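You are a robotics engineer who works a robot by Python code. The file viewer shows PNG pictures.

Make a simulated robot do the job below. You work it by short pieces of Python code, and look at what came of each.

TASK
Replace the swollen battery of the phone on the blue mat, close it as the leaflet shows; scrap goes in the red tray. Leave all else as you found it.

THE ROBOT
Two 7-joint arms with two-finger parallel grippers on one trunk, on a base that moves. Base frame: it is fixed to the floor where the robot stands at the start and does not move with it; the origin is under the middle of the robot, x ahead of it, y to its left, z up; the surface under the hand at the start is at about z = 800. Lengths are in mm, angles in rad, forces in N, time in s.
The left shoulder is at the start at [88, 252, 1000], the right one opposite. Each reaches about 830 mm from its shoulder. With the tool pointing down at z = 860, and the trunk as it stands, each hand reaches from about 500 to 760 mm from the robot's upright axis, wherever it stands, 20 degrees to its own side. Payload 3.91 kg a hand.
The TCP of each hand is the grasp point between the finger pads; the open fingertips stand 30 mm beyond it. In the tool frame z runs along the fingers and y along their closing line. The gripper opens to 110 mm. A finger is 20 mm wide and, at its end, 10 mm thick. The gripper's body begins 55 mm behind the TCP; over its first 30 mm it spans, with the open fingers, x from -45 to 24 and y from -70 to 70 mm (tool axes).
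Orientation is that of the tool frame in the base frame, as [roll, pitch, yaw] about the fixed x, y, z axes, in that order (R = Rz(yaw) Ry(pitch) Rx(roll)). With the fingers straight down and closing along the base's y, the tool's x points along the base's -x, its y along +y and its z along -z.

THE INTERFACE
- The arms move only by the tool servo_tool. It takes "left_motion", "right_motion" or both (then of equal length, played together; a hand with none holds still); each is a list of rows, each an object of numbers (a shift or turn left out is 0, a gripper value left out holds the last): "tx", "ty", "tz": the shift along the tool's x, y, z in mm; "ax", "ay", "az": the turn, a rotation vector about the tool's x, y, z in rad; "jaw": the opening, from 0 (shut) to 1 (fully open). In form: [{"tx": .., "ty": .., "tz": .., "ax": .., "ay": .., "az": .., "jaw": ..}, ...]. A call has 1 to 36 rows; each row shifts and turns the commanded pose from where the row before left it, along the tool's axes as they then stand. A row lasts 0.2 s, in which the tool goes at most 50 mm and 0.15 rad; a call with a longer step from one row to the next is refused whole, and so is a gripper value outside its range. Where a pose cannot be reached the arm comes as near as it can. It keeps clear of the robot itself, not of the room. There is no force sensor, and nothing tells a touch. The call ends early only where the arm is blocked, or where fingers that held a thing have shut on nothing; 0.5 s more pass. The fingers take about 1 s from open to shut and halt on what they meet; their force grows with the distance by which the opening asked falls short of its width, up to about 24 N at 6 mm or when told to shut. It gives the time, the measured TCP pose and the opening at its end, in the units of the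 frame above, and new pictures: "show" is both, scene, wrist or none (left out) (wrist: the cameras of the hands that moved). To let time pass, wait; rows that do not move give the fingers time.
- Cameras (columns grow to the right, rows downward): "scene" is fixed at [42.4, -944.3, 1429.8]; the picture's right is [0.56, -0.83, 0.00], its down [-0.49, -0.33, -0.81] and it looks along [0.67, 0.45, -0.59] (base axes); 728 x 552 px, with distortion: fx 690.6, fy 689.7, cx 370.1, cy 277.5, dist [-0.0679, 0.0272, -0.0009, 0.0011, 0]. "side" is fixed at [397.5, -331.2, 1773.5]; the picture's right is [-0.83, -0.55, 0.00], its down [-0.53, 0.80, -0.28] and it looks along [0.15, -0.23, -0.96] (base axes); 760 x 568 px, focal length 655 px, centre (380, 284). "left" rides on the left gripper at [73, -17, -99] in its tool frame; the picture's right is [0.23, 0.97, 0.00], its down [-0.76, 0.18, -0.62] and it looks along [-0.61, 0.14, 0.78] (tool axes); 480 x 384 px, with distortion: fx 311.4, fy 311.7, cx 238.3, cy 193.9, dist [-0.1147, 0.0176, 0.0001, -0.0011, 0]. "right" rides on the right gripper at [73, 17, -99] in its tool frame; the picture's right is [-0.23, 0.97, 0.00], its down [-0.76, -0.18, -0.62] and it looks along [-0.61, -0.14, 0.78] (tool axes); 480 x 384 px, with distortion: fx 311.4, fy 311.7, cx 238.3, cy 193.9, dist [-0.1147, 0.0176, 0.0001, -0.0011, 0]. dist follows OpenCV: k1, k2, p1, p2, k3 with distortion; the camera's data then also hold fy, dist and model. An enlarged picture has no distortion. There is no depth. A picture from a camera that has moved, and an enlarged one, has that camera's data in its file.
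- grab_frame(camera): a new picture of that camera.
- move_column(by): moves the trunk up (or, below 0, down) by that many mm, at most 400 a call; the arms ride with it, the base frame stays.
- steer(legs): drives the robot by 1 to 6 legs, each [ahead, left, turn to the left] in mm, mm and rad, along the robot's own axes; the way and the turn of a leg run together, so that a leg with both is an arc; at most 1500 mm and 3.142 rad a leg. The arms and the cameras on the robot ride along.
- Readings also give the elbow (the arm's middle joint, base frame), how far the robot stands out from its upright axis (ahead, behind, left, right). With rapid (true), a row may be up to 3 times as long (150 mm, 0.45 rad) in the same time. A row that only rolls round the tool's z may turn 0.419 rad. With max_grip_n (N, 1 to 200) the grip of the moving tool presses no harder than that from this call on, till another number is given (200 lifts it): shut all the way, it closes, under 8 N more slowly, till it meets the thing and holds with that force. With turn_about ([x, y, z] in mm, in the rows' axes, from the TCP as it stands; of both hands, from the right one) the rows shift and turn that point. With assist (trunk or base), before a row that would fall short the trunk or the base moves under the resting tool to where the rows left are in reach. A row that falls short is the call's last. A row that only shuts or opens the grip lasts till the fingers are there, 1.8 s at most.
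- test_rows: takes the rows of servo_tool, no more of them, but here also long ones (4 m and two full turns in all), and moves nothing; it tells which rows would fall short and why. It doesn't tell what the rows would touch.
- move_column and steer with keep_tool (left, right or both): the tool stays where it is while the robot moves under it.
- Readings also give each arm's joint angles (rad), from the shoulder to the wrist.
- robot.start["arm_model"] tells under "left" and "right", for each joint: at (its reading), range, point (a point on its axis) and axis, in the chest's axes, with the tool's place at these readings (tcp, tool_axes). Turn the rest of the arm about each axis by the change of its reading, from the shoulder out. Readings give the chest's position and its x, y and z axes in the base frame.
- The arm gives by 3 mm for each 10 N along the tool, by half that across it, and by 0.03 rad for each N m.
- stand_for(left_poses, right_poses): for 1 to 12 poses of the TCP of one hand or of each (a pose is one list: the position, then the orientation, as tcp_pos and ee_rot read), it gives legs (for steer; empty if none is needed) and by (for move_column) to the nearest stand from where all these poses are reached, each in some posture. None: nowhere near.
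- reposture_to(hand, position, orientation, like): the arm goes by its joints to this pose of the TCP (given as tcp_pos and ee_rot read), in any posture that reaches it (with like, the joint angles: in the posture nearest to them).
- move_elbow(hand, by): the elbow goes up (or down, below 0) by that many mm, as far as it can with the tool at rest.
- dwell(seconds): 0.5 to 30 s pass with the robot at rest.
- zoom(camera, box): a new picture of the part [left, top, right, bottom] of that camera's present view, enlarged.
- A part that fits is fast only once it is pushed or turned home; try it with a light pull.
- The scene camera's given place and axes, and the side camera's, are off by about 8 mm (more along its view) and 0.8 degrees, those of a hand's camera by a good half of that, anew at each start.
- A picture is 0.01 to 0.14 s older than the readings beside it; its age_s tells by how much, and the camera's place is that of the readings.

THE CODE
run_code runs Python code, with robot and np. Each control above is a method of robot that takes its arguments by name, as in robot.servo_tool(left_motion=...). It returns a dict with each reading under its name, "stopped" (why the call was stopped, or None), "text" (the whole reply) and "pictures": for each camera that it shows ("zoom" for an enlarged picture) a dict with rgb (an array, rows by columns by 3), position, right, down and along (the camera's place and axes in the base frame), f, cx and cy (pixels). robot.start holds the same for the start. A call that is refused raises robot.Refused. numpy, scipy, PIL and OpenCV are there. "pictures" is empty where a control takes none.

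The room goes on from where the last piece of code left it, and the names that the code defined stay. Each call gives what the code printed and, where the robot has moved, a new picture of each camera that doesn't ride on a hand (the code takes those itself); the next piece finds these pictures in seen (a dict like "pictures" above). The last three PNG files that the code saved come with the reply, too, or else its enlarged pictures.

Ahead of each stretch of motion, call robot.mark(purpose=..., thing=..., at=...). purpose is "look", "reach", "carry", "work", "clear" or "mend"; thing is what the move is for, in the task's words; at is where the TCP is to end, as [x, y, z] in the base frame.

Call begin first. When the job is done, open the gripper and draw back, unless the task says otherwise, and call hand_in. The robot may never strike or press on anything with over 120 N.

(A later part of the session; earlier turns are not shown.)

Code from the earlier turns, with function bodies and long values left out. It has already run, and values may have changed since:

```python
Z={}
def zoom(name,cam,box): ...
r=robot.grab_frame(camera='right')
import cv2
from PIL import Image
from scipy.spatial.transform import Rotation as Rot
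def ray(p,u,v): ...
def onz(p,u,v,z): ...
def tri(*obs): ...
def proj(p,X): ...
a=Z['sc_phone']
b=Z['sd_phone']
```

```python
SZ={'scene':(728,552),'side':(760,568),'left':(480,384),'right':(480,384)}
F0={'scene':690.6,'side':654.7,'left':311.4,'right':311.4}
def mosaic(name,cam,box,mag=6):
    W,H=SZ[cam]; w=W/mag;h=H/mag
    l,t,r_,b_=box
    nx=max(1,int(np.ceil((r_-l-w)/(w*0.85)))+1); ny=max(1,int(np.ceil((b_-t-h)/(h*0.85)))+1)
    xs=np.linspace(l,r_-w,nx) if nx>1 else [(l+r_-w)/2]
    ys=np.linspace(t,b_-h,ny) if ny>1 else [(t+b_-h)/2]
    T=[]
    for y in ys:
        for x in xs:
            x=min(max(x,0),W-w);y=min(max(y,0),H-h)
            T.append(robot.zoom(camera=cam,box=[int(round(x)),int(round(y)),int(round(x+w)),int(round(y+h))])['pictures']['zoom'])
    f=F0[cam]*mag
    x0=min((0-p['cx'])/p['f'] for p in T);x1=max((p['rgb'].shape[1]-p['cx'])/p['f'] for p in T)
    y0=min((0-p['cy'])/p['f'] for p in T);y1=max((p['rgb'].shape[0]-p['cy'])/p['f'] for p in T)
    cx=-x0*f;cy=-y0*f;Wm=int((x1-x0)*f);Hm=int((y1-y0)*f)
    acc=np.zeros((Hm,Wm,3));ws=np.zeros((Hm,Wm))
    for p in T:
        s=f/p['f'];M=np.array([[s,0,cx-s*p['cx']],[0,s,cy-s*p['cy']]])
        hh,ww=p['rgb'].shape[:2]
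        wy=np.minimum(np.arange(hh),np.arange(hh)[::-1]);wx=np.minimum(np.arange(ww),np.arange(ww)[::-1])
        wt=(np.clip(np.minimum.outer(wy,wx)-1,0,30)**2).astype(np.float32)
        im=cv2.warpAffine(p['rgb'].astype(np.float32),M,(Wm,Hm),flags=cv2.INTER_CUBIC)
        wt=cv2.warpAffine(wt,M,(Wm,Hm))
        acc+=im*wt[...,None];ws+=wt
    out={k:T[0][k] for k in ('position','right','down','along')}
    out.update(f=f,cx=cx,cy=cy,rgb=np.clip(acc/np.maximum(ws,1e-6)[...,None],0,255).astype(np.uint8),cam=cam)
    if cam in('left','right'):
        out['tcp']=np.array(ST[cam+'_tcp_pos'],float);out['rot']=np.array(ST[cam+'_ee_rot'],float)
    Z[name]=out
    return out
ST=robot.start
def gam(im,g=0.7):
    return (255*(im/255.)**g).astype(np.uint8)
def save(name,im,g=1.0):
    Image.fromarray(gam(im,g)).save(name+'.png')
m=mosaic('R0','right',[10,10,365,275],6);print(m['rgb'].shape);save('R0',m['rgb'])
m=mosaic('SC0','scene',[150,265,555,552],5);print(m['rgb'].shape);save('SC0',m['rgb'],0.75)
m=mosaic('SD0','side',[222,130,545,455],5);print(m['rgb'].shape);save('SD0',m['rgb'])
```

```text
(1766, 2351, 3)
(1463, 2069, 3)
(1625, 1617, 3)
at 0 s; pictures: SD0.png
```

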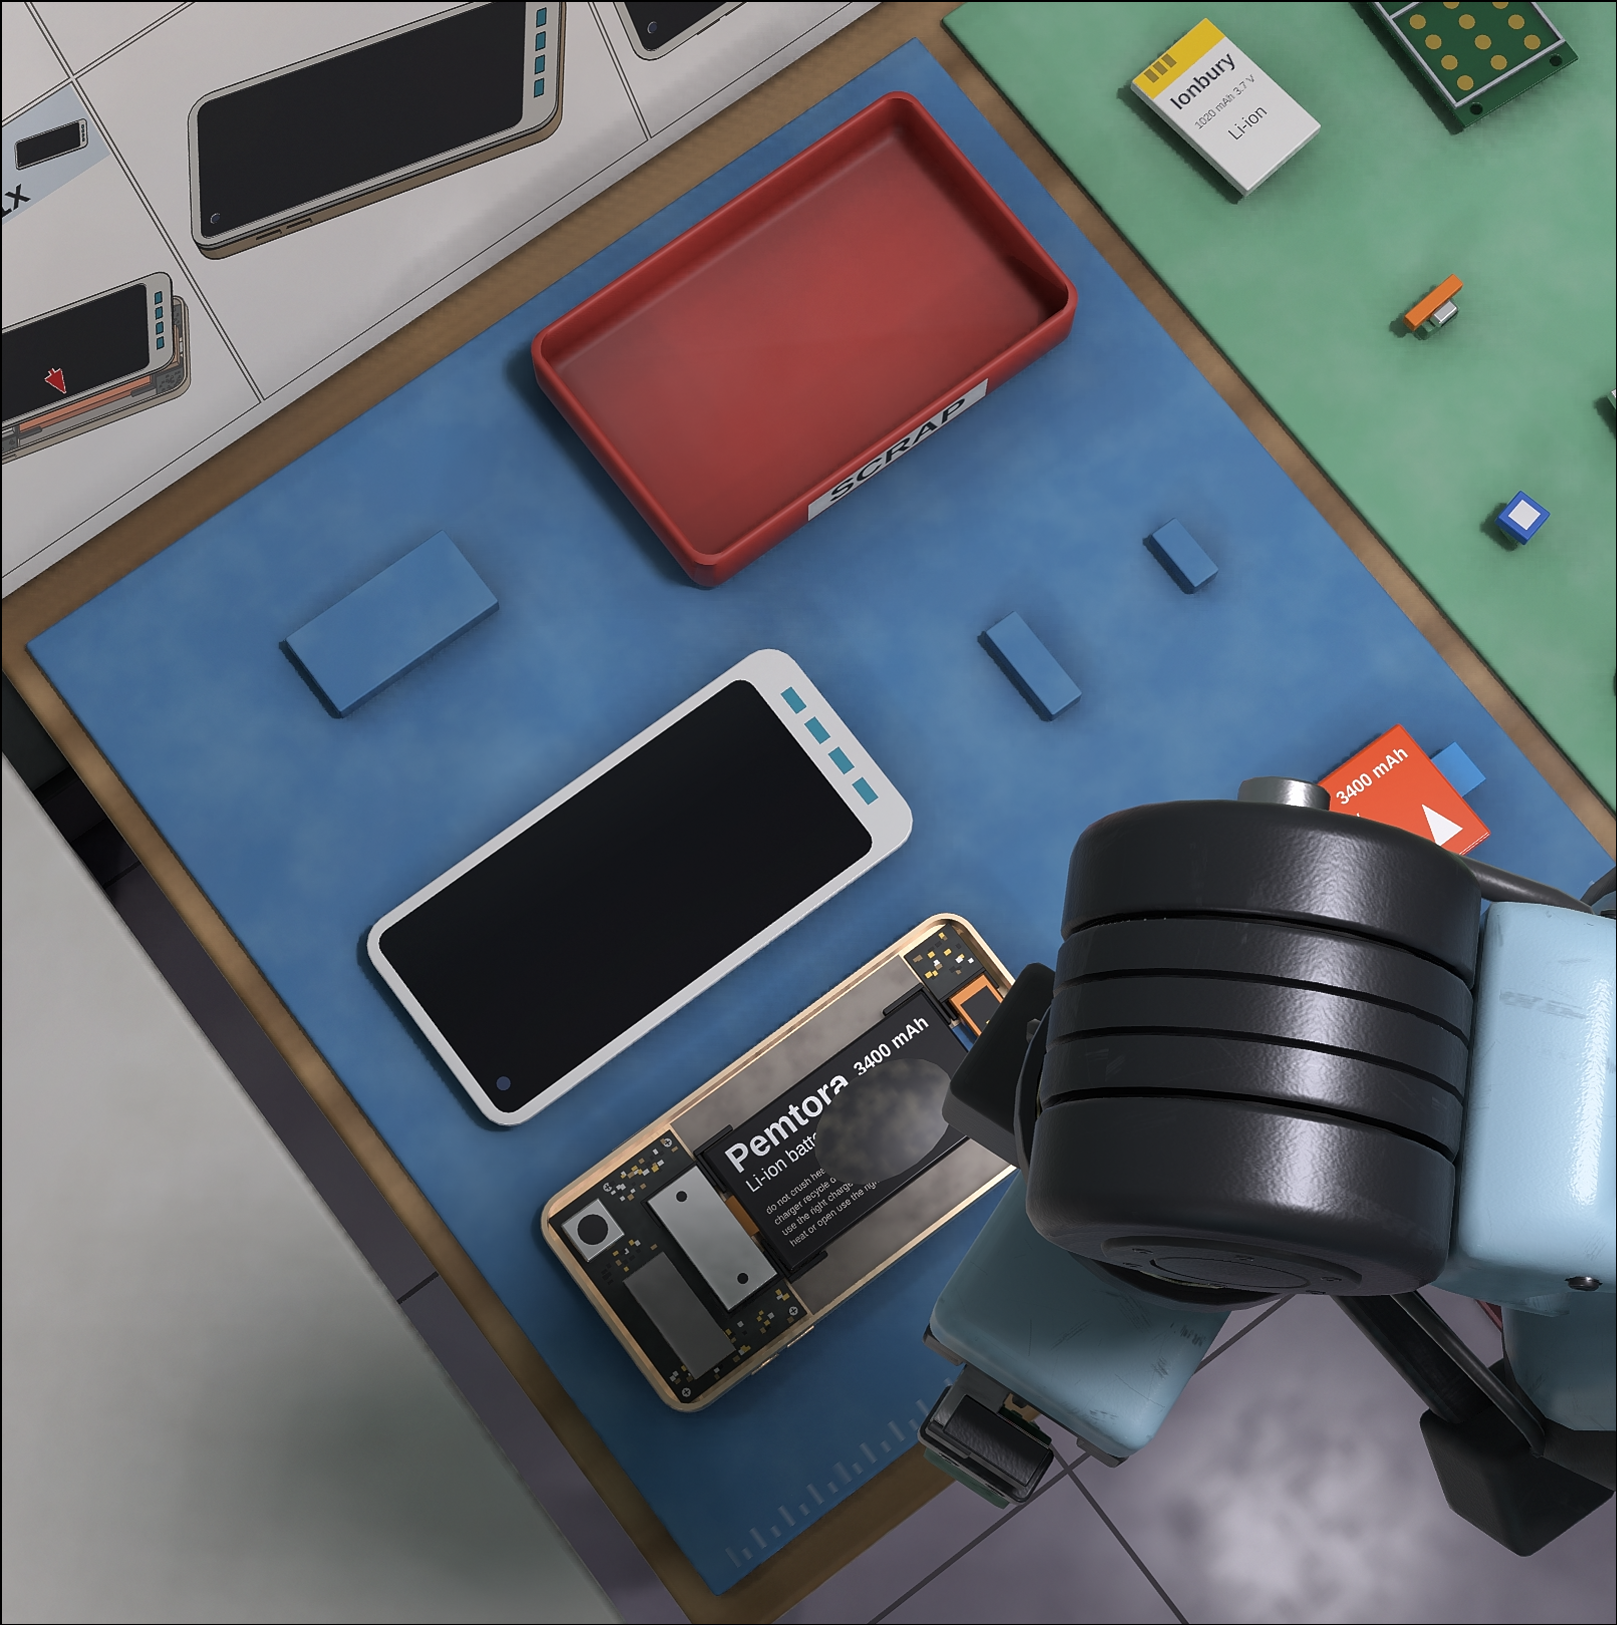

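View /workdir/runs/start0/R0.png

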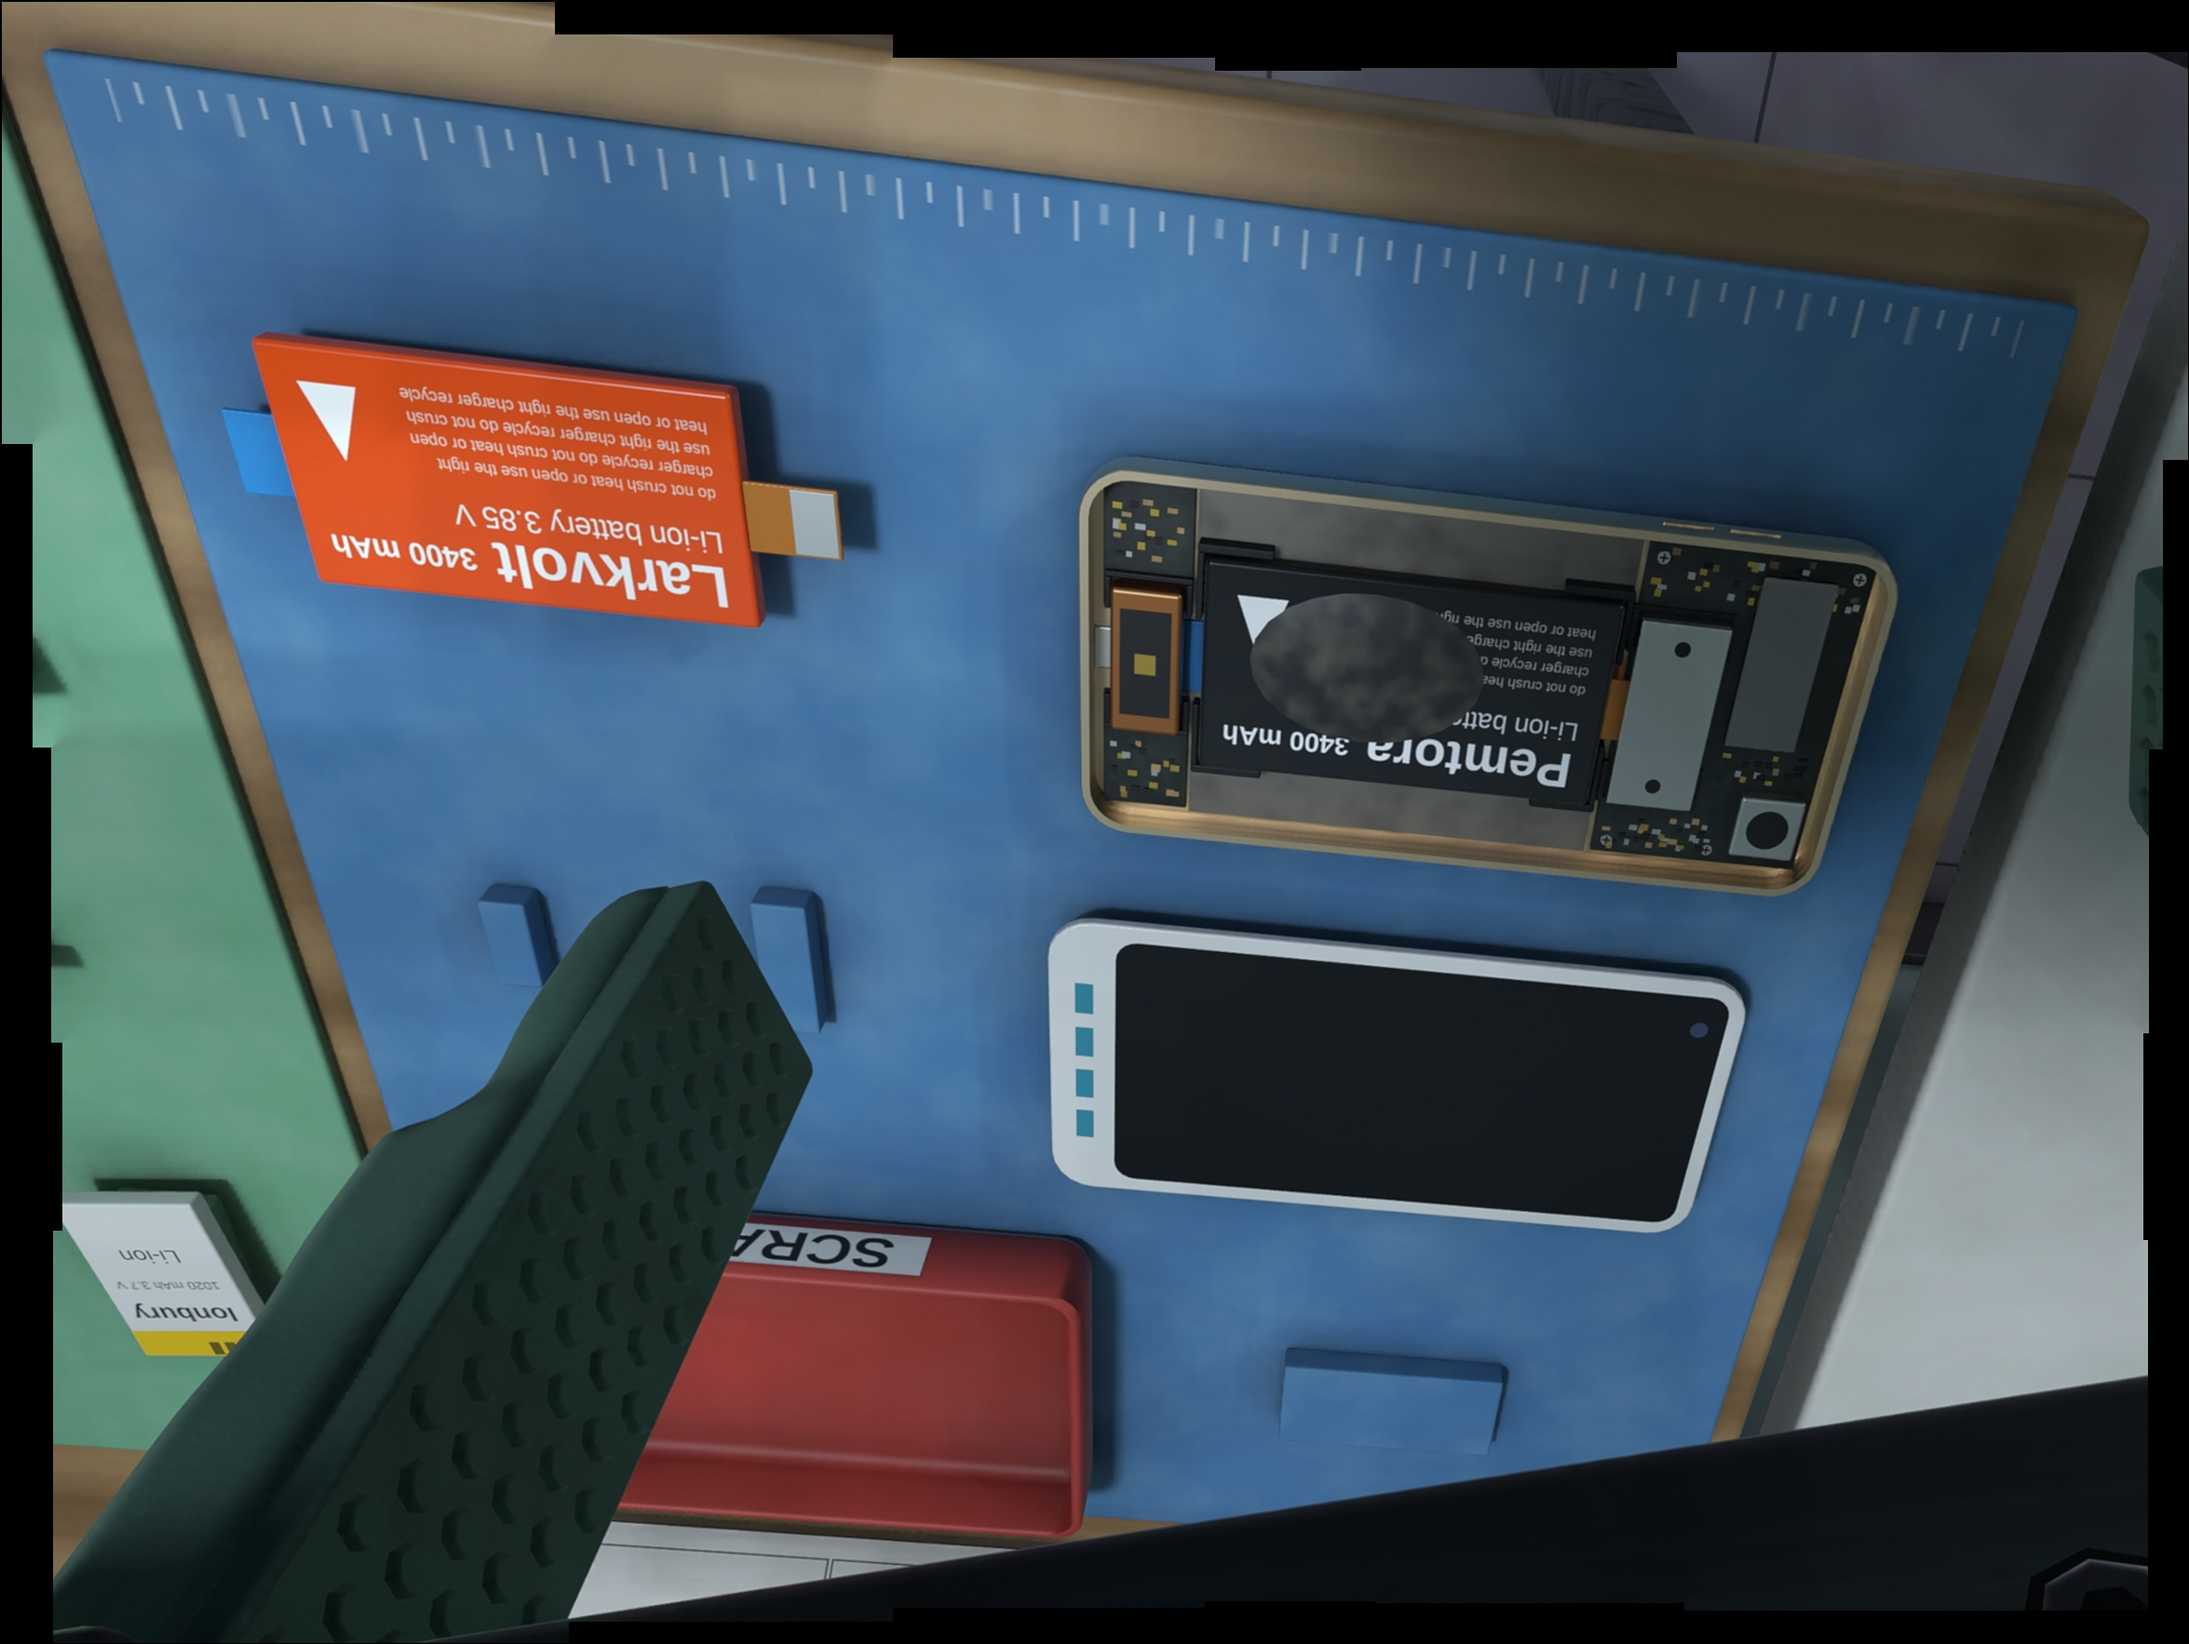

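View /workdir/runs/start0/SC0.png

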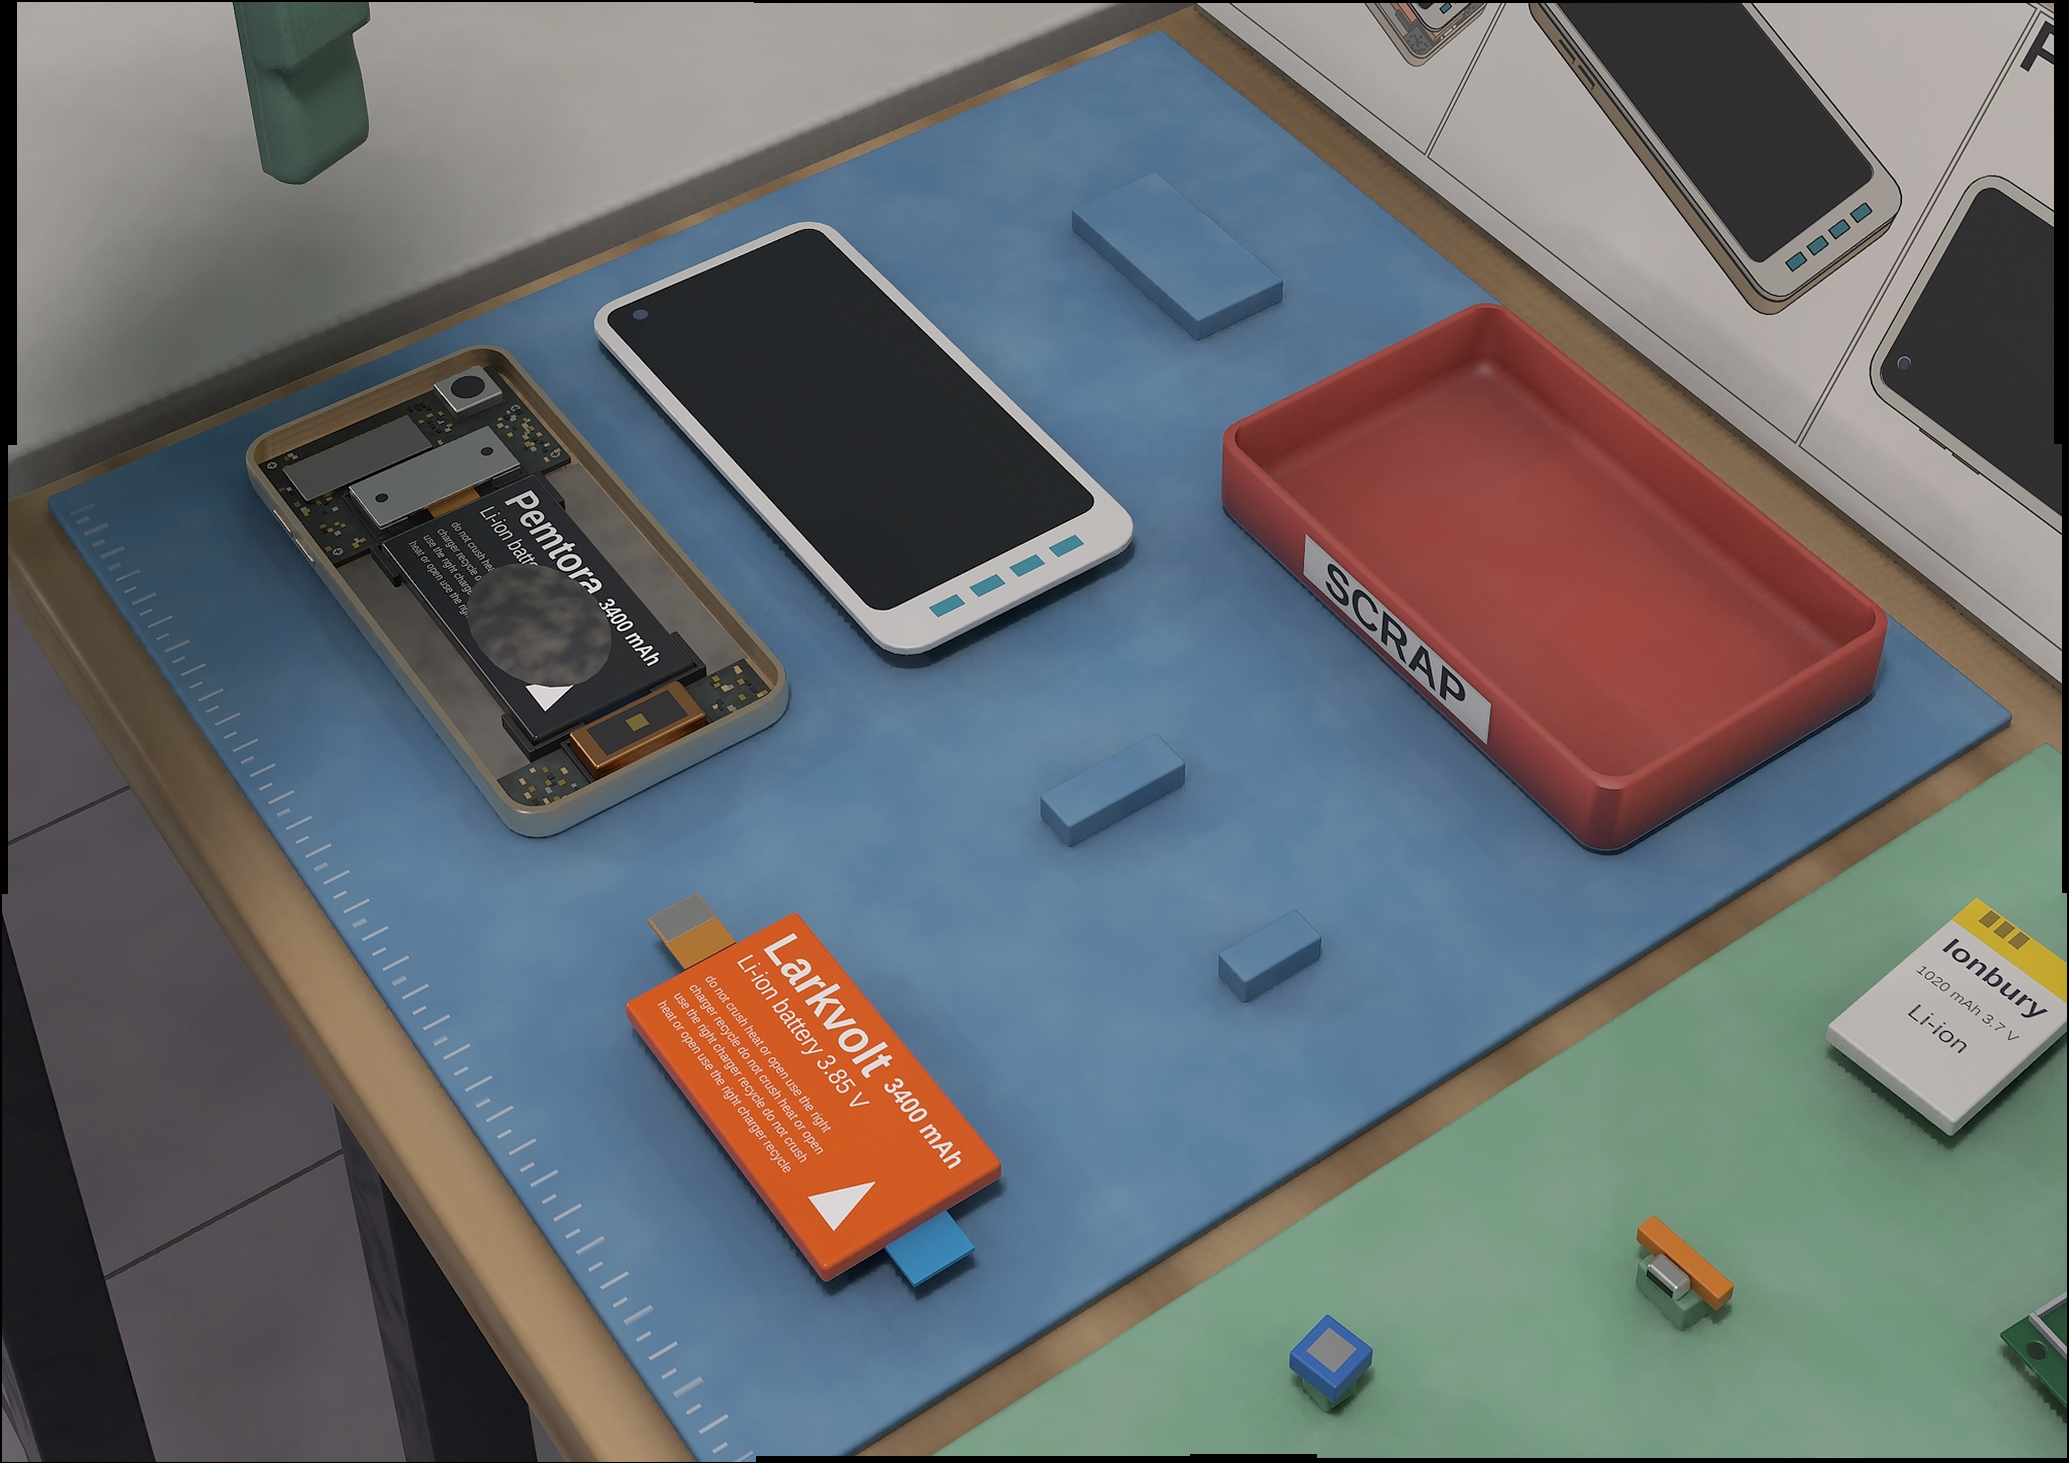

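```python
from scipy.optimize import least_squares
from scipy import ndimage as ndi
def blob(p,u,v,rad):
    im=cv2.GaussianBlur(p['rgb'].astype(np.float32),(0,0),0.8)
    R=int(rad*1.6+3);x0=int(round(u))-R;y0=int(round(v))-R
    c=im[y0:y0+2*R+1,x0:x0+2*R+1]
    yy,xx=np.mgrid[-R:R+1,-R:R+1];rr=np.hypot(xx,yy)
    fg=np.median(c[rr<=max(1.5,rad*0.3)],0);bg=np.median(c[(rr>rad*1.2+1)&(rr<rad*1.5+3)],0)
    w=((c-bg)@(fg-bg))/((fg-bg)@(fg-bg))
    lab,n=ndi.label(w>0.5);mk=ndi.binary_fill_holes(lab==lab[R,R]);md=ndi.binary_dilation(mk,iterations=2)
    w=np.clip((w-0.15)/0.7,0,1)*md
    return (x0+R+(w*xx).sum()/w.sum(),y0+R+(w*yy).sum()/w.sum())
OBS={}  # (img,pt)->(u,v,sigma px)
def add(img,pt,u,v,rad=None,s=1.0,sig=None):
    u*=s;v*=s
    if rad:
        u2,v2=blob(Z[img],u,v,rad*s)
        if np.hypot(u2-u,v2-v)>3: print('moved',img,pt,u2-u,v2-v)
        OBS[img,pt]=(u2,v2,sig or 0.5)
    else: OBS[img,pt]=(u,v,sig or 1.5)
s=2351/2212
for pt,sc,sd,r0,rad in [
 ('hf',(486.5,451.5),(682,1196),(1669.5,795),(6,5.5,8)),
 ('hn',(381.5,498),(742,1278),(1700,656.5),(6,5.5,8)),
 ('lens',(467.5,386),(593,1229),(1785,839),None),
 ('gold',(637.5,721.5),None,(1156.5,672),(9,0,12)),
 ('dot',(640,314.5),(503,1083),(1716.5,1041.5),(7,7,9)),
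 ('t1',(947,606),(865,790.5),(1095,1009),(14,12,13)),
 ('t2',(987,585.5),(841,760),(1095.5,1053),(14,12,13)),
 ('t3',(1027,565.5),(817,730),(1096,1095),(14,12,13)),
 ('t4',(1066.5,545.5),(793,700),(1096,1135.5),(14,12,13)),
 ('mNL',(47,497),(718,1596),(2099,313),None),
 ('mFL',(1160,30),(26,646),None,None),
 ('mFR',(2012,714),(915,37),None,None),
 ('triA',(875,1182),(1422,803),(350,465),None),
 ('triB',(808,1195),None,(359,392),None),
 ('triC',(834,1230),(1462,828),(299.5,384.5),None),
 ('bigNL',(1072,211),(340,712),(1519,1397),None),
 ('bigFL',(1156,173),(286,641),(1505,1469),None),
 ('bigFR',(1282,282),(443,531),(1294,1453),None),
 ('bigNR',(1198,323),(498,602),(1299,1380),None),
 ('midNL',(1041,794),(1052,717),(817,917),None),
 ('midFL',(1157,733),(986,631),(829,1044),None),
 ('midFR',(1185,760),(1015,611),None,None),
 ('midNR',(1069,823),(1081,696),(758,912),None),
 ('smNL',(1219,954),(1192,588),(530,914),None),
 ('smFL',(1297,910),(1150,534),(548,998),None),
 ('smFR',(1321,934),(1175,517),(504,994),None),
 ('smNR',(1243,979),(1217,570),(483,909),None),
 ]:
    for i,(img,q,ss) in enumerate([('SC0',sc,1),('SD0',sd,1),('R0',r0,s)]):
        if q: add(img,pt,*q,rad=rad[i] if rad else None,s=ss)
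def pts(): return sorted({k[1] for k in OBS})
for pt in pts():
    x,e=tri(*[(Z[k[0]],v[0],v[1]) for k,v in OBS.items() if k[1]==pt]);print(pt,x,np.round(e,1))
zoom('a','side',[540,120,680,240]);zoom('a','side',[640,0,760,160])
m=mosaic('R0f','right',[0,60,480,384],3);print(m['rgb'].shape);save('R0f',m['rgb'],0.6)
m=mosaic('SD0g','side',[440,0,760,290],4);print(m['rgb'].shape);save('SD0g',m['rgb'])
```

```text
bigFL [ 702.56 -510.45  805.32] [3.3 3.2 4.8]
bigFR [ 681.67 -567.51  805.73] [3.4 3.9 5.3]
bigNL [ 674.48 -500.55  805.27] [3.6 3.9 5.2]
bigNR [ 653.51 -557.77  805.74] [3.5 4.2 5.6]
dot [ 564.26 -431.69  810.25] [4.  5.  6.9]
gold [ 442.57 -529.48  817.1 ] [4.9 4.9]
hf [ 500.17 -433.2   809.33] [3.9 5.9 8.1]
hn [ 471.18 -423.06  810.26] [3.7 6.3 8.6]
lens [ 516.89 -410.63  808.24] [4.  5.7 7.9]
mFL [ 772.15 -465.44  801.42] [1.8 1.8]
mFR [ 655.26 -796.45  798.22] [3.1 3.1]
mNL [ 426.33 -344.32  804.61] [3.3 6.9 9.7]
midFL [ 518.61 -633.3   809.11] [3.2 6.4 7.8]
midFR [ 518.77 -641.96  810.44] [2.6 2.6]
midNL [ 486.58 -621.07  809.29] [3.1 6.4 8.3]
midNR [ 482.19 -632.03  810.44] [3.  6.9 8.8]
smFL [ 491.79 -689.18  810.01] [2.6 7.5 8.6]
smFR [ 488.05 -697.72  811.22] [2.6 7.6 8.6]
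smNL [ 471.15 -681.19  810.13] [2.5 7.8 8.9]
smNR [ 467.4  -689.92  811.37] [2.5 8.1 9.2]
t1 [ 522.02 -568.3   811.72] [3.6 6.  7.7]
t2 [ 533.56 -572.42  811.55] [3.6 5.8 7.5]
t3 [ 545.09 -576.55  811.41] [3.6 5.7 7.3]
t4 [ 556.62 -580.66  811.27] [3.6 5.6 7.2]
triA [ 375.46 -656.96  819.17] [1.7 8.7 9.6]
triB [ 358.78 -647.53  824.23] [4.7 4.7]
triC [ 361.27 -656.91  819.7 ] [1.5 8.9 9.8]
a {'position': array([ 397.5, -331.2, 1773.5]), 'right': array([-0.83, -0.55,  0.  ]), 'down': array([-0.53,  0.8 , -0.28]), 'along': array([ 0.15, -0.23, -0.96]), 'f': 3098.7, 'cx': -708.7, 'cy': 776.3, 'age_s': 0.051} (568, 760, 3)
a {'position': array([ 397.5, -331.2, 1773.5]), 'right': array([-0.83, -0.55,  0.  ]), 'down': array([-0.53,  0.8 , -0.28]), 'along': array([ 0.15, -0.23, -0.96]), 'f': 2324.0, 'cx': -589.0, 'cy': 1008.2, 'age_s': 0.051} (568, 760, 3)
(1101, 1626, 3)
(1160, 1280, 3)
at 0 s; pictures: R0f.png, SD0g.png
```

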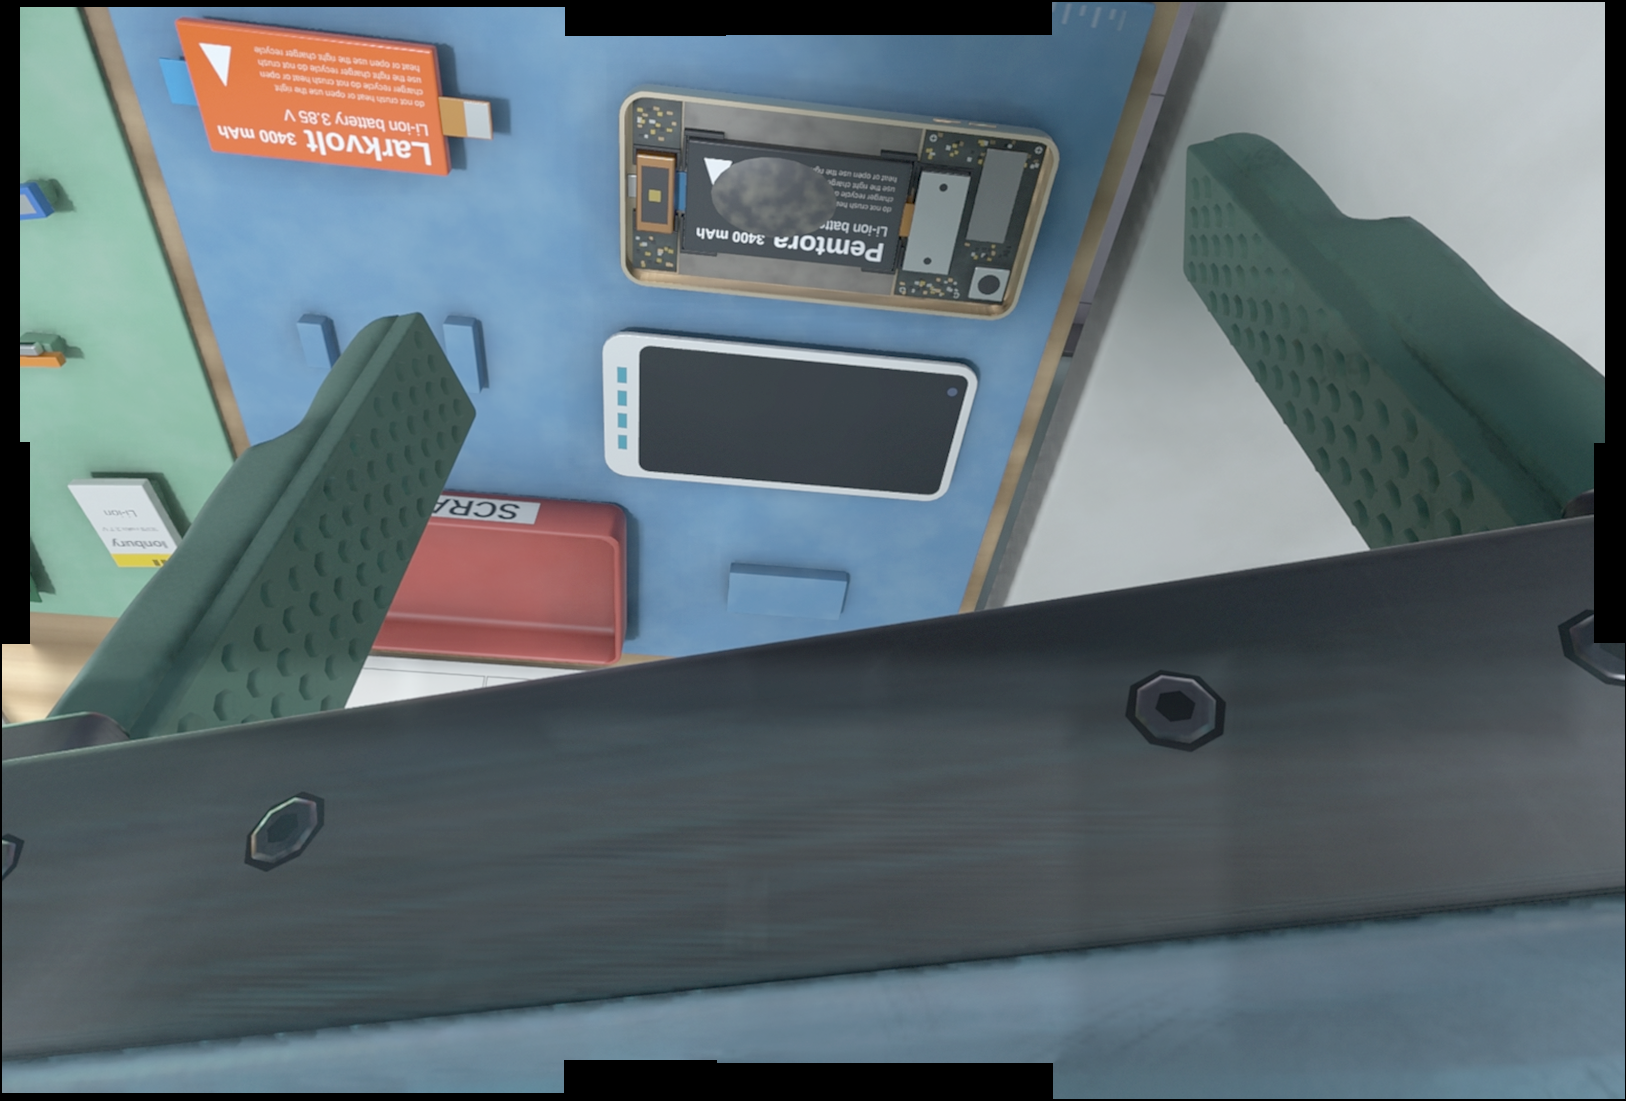

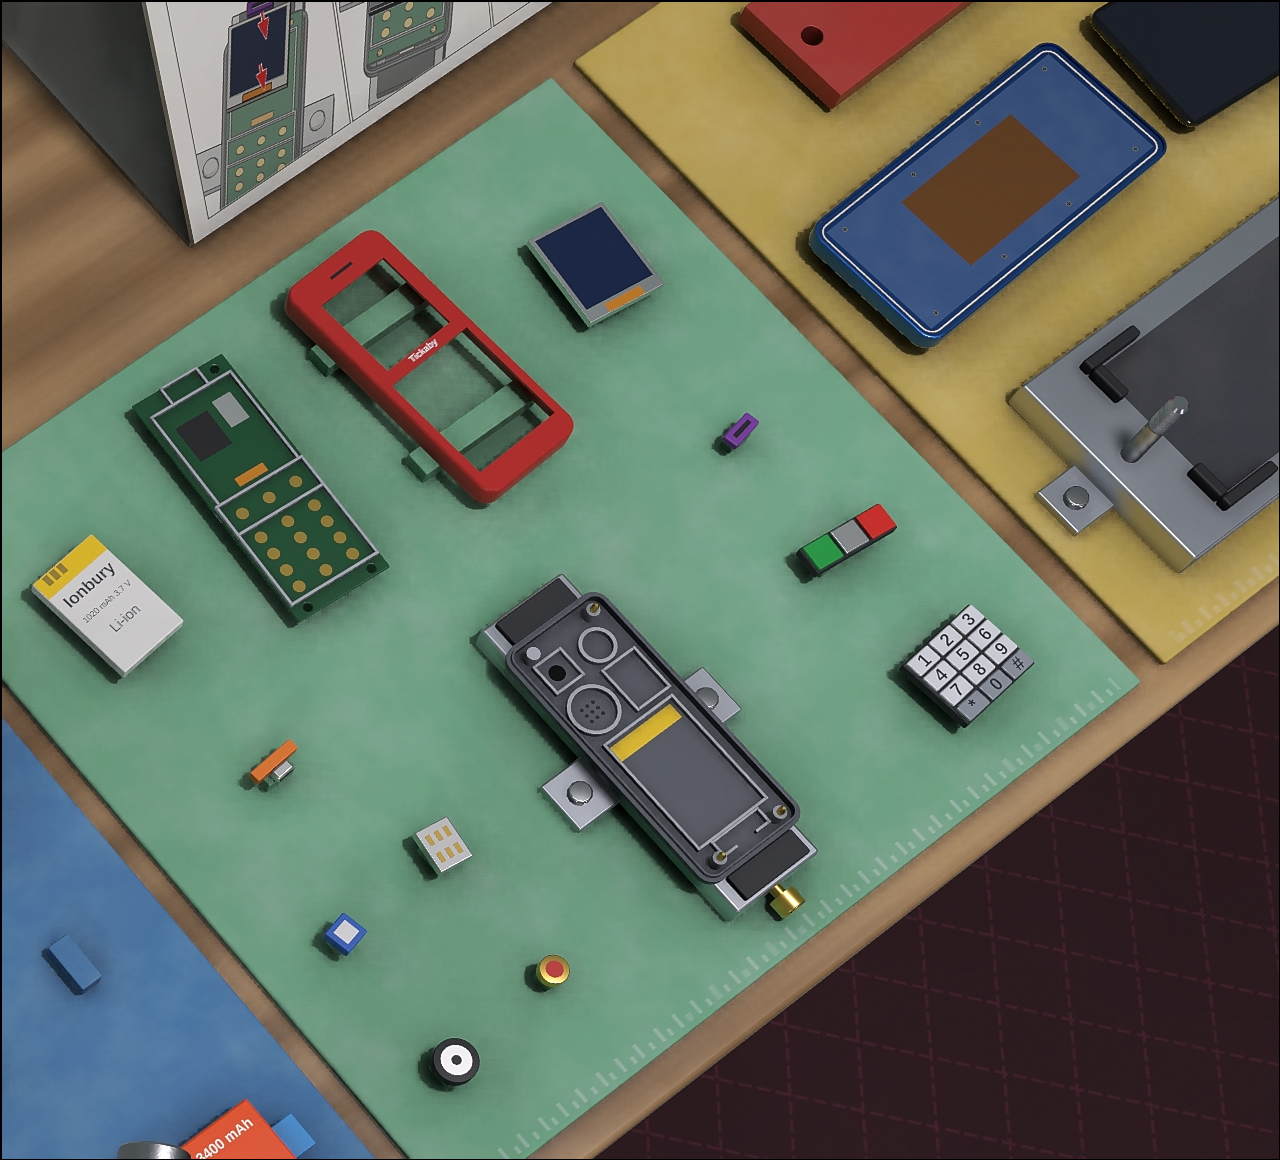

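```python
def RE(e): return Rot.from_euler('xyz',e).as_matrix()
def RV(v): return Rot.from_rotvec(v).as_matrix()
def camR(p):
    M=np.stack([p['right'],p['down'],p['along']],1);U,_,Vt=np.linalg.svd(M);return U@Vt
RD=np.diag([-1.,1,-1])
MR0=RD.T@camR(Z['R0']); MT0=np.array([73,17,-99.])
print(MR0.T)
# hand states: name -> dict(tcp, R, opening)
HS={'h0':dict(tcp=np.array([386.3,-457.2,1048.7]),R=RD.copy(),op=110.0)}
IMH={'R0':'h0','R0f':'h0','SC0':'h0','SD0':'h0'}
# finger points: name 'F'+side(p/m)+id ; local (x, dy, z)
FP={'a':(np.array([10,0,30.]),np.array([1.0,0.15,0.3])),'b':(np.array([-10,0,30.]),np.array([1.0,0.15,0.3]))}
add('R0f','Fma',417,309,sig=1.5);add('R0f','Fmb',477.5,413,sig=1.5);add('R0f','Fpa',1186,145,sig=1.5);add('R0f','Fpb',1184,274,sig=1.5)
LEVEL=[(['mNL','mFL','mFR'],0.2),(['dot','t1','t2','t3','t4'],0.15),(['hf','hn'],0.05),(['triA','triB','triC'],0.05),
       ([a+b for a in('big','mid','sm') for b in('NL','NR','FL','FR')],0.2)]
SOL={}
def BA(verbose=True):
    W=[p for p in pts() if p[0]!='F' and sum(k[1]==p for k in OBS)>1];H=list(HS);Fn=list(FP)
    X0=[SOL['X'][p] if p in SOL.get('X',{}) else tri(*[(cal(k[0]) if SOL and (Z[k[0]]['cam']!='right' or IMH[k[0]] in SOL['H']) else Z[k[0]],v[0],v[1]) for k,v in OBS.items() if k[1]==p])[0] for p in W]
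    x0=np.concatenate([SOL.get('c',np.zeros(18)),np.zeros(6*len(H)),np.zeros(3*len(Fn)),np.ravel(X0)])
    def unpack(x):
        S={'c':x[:18]};i=18
        S['H']={h:(HS[h]['tcp']+x[i+6*j:i+6*j+3],RV(x[i+6*j+3:i+6*j+6]/1000)@HS[h]['R']) for j,h in enumerate(H)};S['dh']=x[i:i+6*len(H)].reshape(-1,6);i+=6*len(H)
        S['F']={f:FP[f][0]+x[i+3*j:i+3*j+3] for j,f in enumerate(Fn)};i+=3*len(Fn)
        S['X']={p:x[i+3*j:i+3*j+3] for j,p in enumerate(W)}
        S['MT']=MT0+x[0:3];S['MR']=RV(x[3:6]/1000)@MR0
        S['scene']=(Z['SC0']['position']+x[6:9],RV(x[9:12]/1000)@camR(Z['SC0']))
        S['side']=(Z['SD0']['position']+x[12:15],RV(x[15:18]/1000)@camR(Z['SD0']))
        return S
    keys=[k for k in OBS if k[1] in W or k[1][0]=='F']
    def res(x):
        S=unpack(x);r=[];C={}
        for k in keys:
            im,pt=k;p=Z[im];u,v,sg=OBS[k]
            if im not in C:
                if p['cam']=='right':
                    t,R=S['H'][IMH[im]];C[im]=(t+R@S['MT'],R@S['MR'])
                else: C[im]=S[p['cam']]
            if pt[0]=='F':
                t,R=S['H'][IMH[im]];l=S['F'][pt[2:]];sn=1 if pt[1]=='p' else -1
                X=t+R@np.array([l[0],sn*(HS[IMH[im]]['op']/2+l[1]),l[2]])
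            else: X=S['X'][pt]
            c=C[im][1].T@(X-C[im][0])
            r+=[(p['f']*c[0]/c[2]+p['cx']-u)/sg,(p['f']*c[1]/c[2]+p['cy']-v)/sg]
        r+=list(x[:18]/np.array([3,3,3,5,5,5,7,7,7,9,9,9,7,7,7,9,9,9]))
        for j,h in enumerate(H): r+=list(S['dh'][j]/np.array(HS[h].get('sig',[0.7,0.7,0.7,1.5,1.5,1.5])))
        for f in Fn: r+=list((S['F'][f]-FP[f][0])/FP[f][1])
        r+=[(S['F']['a'][0]+S['F']['b'][0])/0.05,(S['F']['a'][2]-S['F']['b'][2])/0.05]
        for g,sg in LEVEL:
            z=np.array([S['X'][p][2] for p in g if p in S['X']]);r+=list((z-z.mean())/sg)
        return np.array(r)
    o=least_squares(res,x0,loss='soft_l1',f_scale=2.0,x_scale='jac',max_nfev=60)
    SOL.update(unpack(o.x));r=res(o.x)
    if verbose:
        print('rms',np.sqrt(np.mean(r[:2*len(keys)]**2)),'cams',o.x[:18].reshape(3,6));print('dh',dict(zip(H,SOL['dh'])));print(SOL['F'])
        for j,k in enumerate(keys):
            if np.hypot(*r[2*j:2*j+2])>3: print('bad',k,r[2*j:2*j+2]*OBS[k][2])
def cal(im):
    p=dict(Z[im])
    if p['cam']=='right':
        t,R=SOL['H'][IMH[im]];o,R=t+R@SOL['MT'],R@SOL['MR']
    else: o,R=SOL[p['cam']]
    p.update(position=o,right=R[:,0],down=R[:,1],along=R[:,2]);return p
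BA()
for p,x in SOL['X'].items(): print(p,x)
X=SOL['X']
def ang(a,b): d=X[b]-X[a];return np.degrees(np.arctan2(d[1],d[0])),np.linalg.norm(d)
print(ang('mNL','mFL'),ang('mFR','mFL'),ang('hn','hf'),ang('t1','t4'))
d=(X['hf']+X['hn'])/2-X['gold'];print(np.degrees(np.arctan2(d[1],d[0]))-90)
```

```text
[[-0.23  0.97  0.  ]
 [-0.76 -0.18 -0.62]
 [-0.61 -0.14  0.78]]
rms 0.48659899446262433 cams [[-7.58 -1.12  8.01 -1.36 -7.02 -3.2 ]
 [-3.33  0.61 -4.06 -6.22 -6.65  7.63]
 [-3.29  5.3   0.16 -1.26  4.14 -0.68]]
dh {'h0': array([ 0.06, -0.06,  0.04,  0.37, -0.43, -0.12])}
{'a': array([ 9.78,  0.02, 29.97]), 'b': array([-9.78,  0.02, 29.97])}
bigFL [ 697.64 -507.59  807.47]
bigFR [ 677.57 -564.01  807.44]
bigNL [ 669.75 -497.9   807.44]
bigNR [ 649.63 -554.47  807.42]
dot [ 561.04 -430.18  811.05]
gold [ 448.61 -526.69  808.89]
hf [ 498.28 -431.66  808.7 ]
hn [ 469.86 -421.57  808.69]
lens [ 514.59 -409.35  807.97]
mFL [ 766.51 -462.93  799.73]
mFR [ 649.31 -794.15  799.73]
mNL [ 426.02 -342.73  799.74]
midFL [ 518.03 -629.94  807.45]
midFR [ 514.22 -640.56  807.54]
midNL [ 486.23 -617.91  807.39]
midNR [ 482.21 -629.23  807.53]
smFL [ 491.95 -686.02  807.41]
smFR [ 488.63 -694.72  807.59]
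smNL [ 471.37 -678.22  807.36]
smNR [ 467.97 -687.11  807.55]
t1 [ 520.58 -565.31  810.97]
t2 [ 531.98 -569.35  810.99]
t3 [ 543.35 -573.4   811.01]
t4 [ 554.73 -577.43  811.02]
triA [ 376.58 -654.94  813.4 ]
triB [ 365.88 -645.71  813.4 ]
triC [ 362.41 -655.18  813.4 ]
(np.float64(-19.444567940875622), np.float64(361.0862194108236)) (np.float64(70.51302105279123), np.float64(351.3411163998688)) (np.float64(-19.54998920929649), np.float64(30.16109539334051)) (np.float64(-19.540175878156454), np.float64(36.23612808414089))
-19.511686455188794
at 0 s; pictures: none, as the robot has not moved
```

```python
TH=np.radians(-19.51);O=np.array([470.,-467.,0])
def TF():
    return np.array([[np.cos(TH),-np.sin(TH),0],[np.sin(TH),np.cos(TH),0],[0,0,1]])
def W2T(x): return (np.array(x)-O)@TF()
def T2W(x): return np.array(x,float)@TF().T+O
for p,x in SOL['X'].items(): print(p,W2T(x))
def pproj(p,X):
    d=np.array(X,float)-p['position'];z=d@p['along']
    return np.stack([p['f']*(d@p['right'])/z+p['cx'],p['f']*(d@p['down'])/z+p['cy']],-1)
def ortho(p,z,ur,vr,s=10,grid=5,g=0.55):
    # picture: columns = -v (phone top at left), rows = -u (far at top)
    vs=np.arange(vr[1],vr[0],-1/s);us=np.arange(ur[1],ur[0],-1/s)
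    VV,UU=np.meshgrid(vs,us);P=T2W(np.stack([UU,VV,np.full_like(UU,z)],-1))
    uv=pproj(p,P).astype(np.float32)
    im=gam(cv2.remap(p['rgb'],uv[...,0],uv[...,1],cv2.INTER_CUBIC),g).copy()
    if grid:
        for v in np.arange(np.ceil(vr[0]/grid)*grid,vr[1],grid):
            c=int(round((vr[1]-v)*s));cv2.line(im,(c,0),(c,8),(255,255,0),1);cv2.putText(im,'%d'%v,(c-10,20),0,0.35,(255,255,0),1)
            for u in np.arange(np.ceil(ur[0]/grid)*grid,ur[1],grid):
                r=int(round((ur[1]-u)*s));cv2.circle(im,(c,r),1,(255,255,0),-1)
        for u in np.arange(np.ceil(ur[0]/grid)*grid,ur[1],grid):
            r=int(round((ur[1]-u)*s));cv2.putText(im,'%d'%u,(2,r+4),0,0.35,(255,255,0),1)
    return im
save('o1',np.vstack([ortho(cal(k),808.7,(-45,45),(-80,85),s=8) for k in('R0','SD0')]))
def Rz(a): return RV([0,0,a])
RA=Rz(TH+np.pi/2)@RD; RB=Rz(TH-np.pi/2)@RD
def rel(p0,R0,p1,R1):
    t=R0.T@(p1-p0);a=Rot.from_matrix(R0.T@R1).as_rotvec()
    return dict(tx=float(t[0]),ty=float(t[1]),tz=float(t[2]),ax=float(a[0]),ay=float(a[1]),az=float(a[2]))
for R in (RA,RB):
    P=[(HS['h0']['tcp'],RD)]+[(np.array(p,float),R) for p in [(449,-527,880),(449,-527,835),(480,-686,838),(484,-427,835),(620,-690,840),(385,-630,838),(555,-495,835)]]
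    r=robot.test_rows(right_motion=[rel(*P[i],*P[i+1]) for i in range(len(P)-1)]);print(r['text'])
```

```text
bigFL [228.12  37.76 807.47]
bigFR [228.05 -22.12 807.44]
bigNL [198.61  37.59 807.44]
bigNR [198.52 -22.45 807.42]
dot [ 73.52  65.11 811.05]
gold [ -0.23 -63.41 808.89]
hf [ 14.85  42.75 808.7 ]
hn [-15.31  42.77 808.69]
lens [ 22.78  69.23 807.97]
mFL [278.13 102.86 799.73]
mFR [ 278.27 -248.48  799.73]
mNL [-82.96 102.45 799.74]
midFL [  99.69 -137.54  807.45]
midFR [  99.64 -148.82  807.54]
midNL [  65.7  -136.82  807.39]
midNR [  65.69 -148.83  807.53]
smFL [  93.83 -199.11  807.41]
smFR [  93.61 -208.43  807.59]
smNL [  71.83 -198.63  807.36]
smNR [  71.6  -208.15  807.55]
t1 [ 80.51 -75.77 810.97]
t2 [ 92.6  -75.78 810.99]
t3 [104.67 -75.79 811.01]
t4 [116.75 -75.79 811.02]
triA [ -25.29 -208.35  813.4 ]
triB [ -38.46 -203.22  813.4 ]
triC [ -38.56 -213.31  813.4 ]
right hand would fall short: row 5 (row 5: the arm is stretched; short by 52.0 mm and 0.0 rad; another posture of the arm reaches the last pose; with assist the robot looks for a place from which the rows are in reach)
right hand would fall short: row 5 (row 5: the arm is stretched; short by 50.0 mm and 0.0 rad; another posture of the arm reaches the last pose; with assist the robot looks for a place from which the rows are in reach)
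at 0 s; pictures: scene, side, o1.png
```

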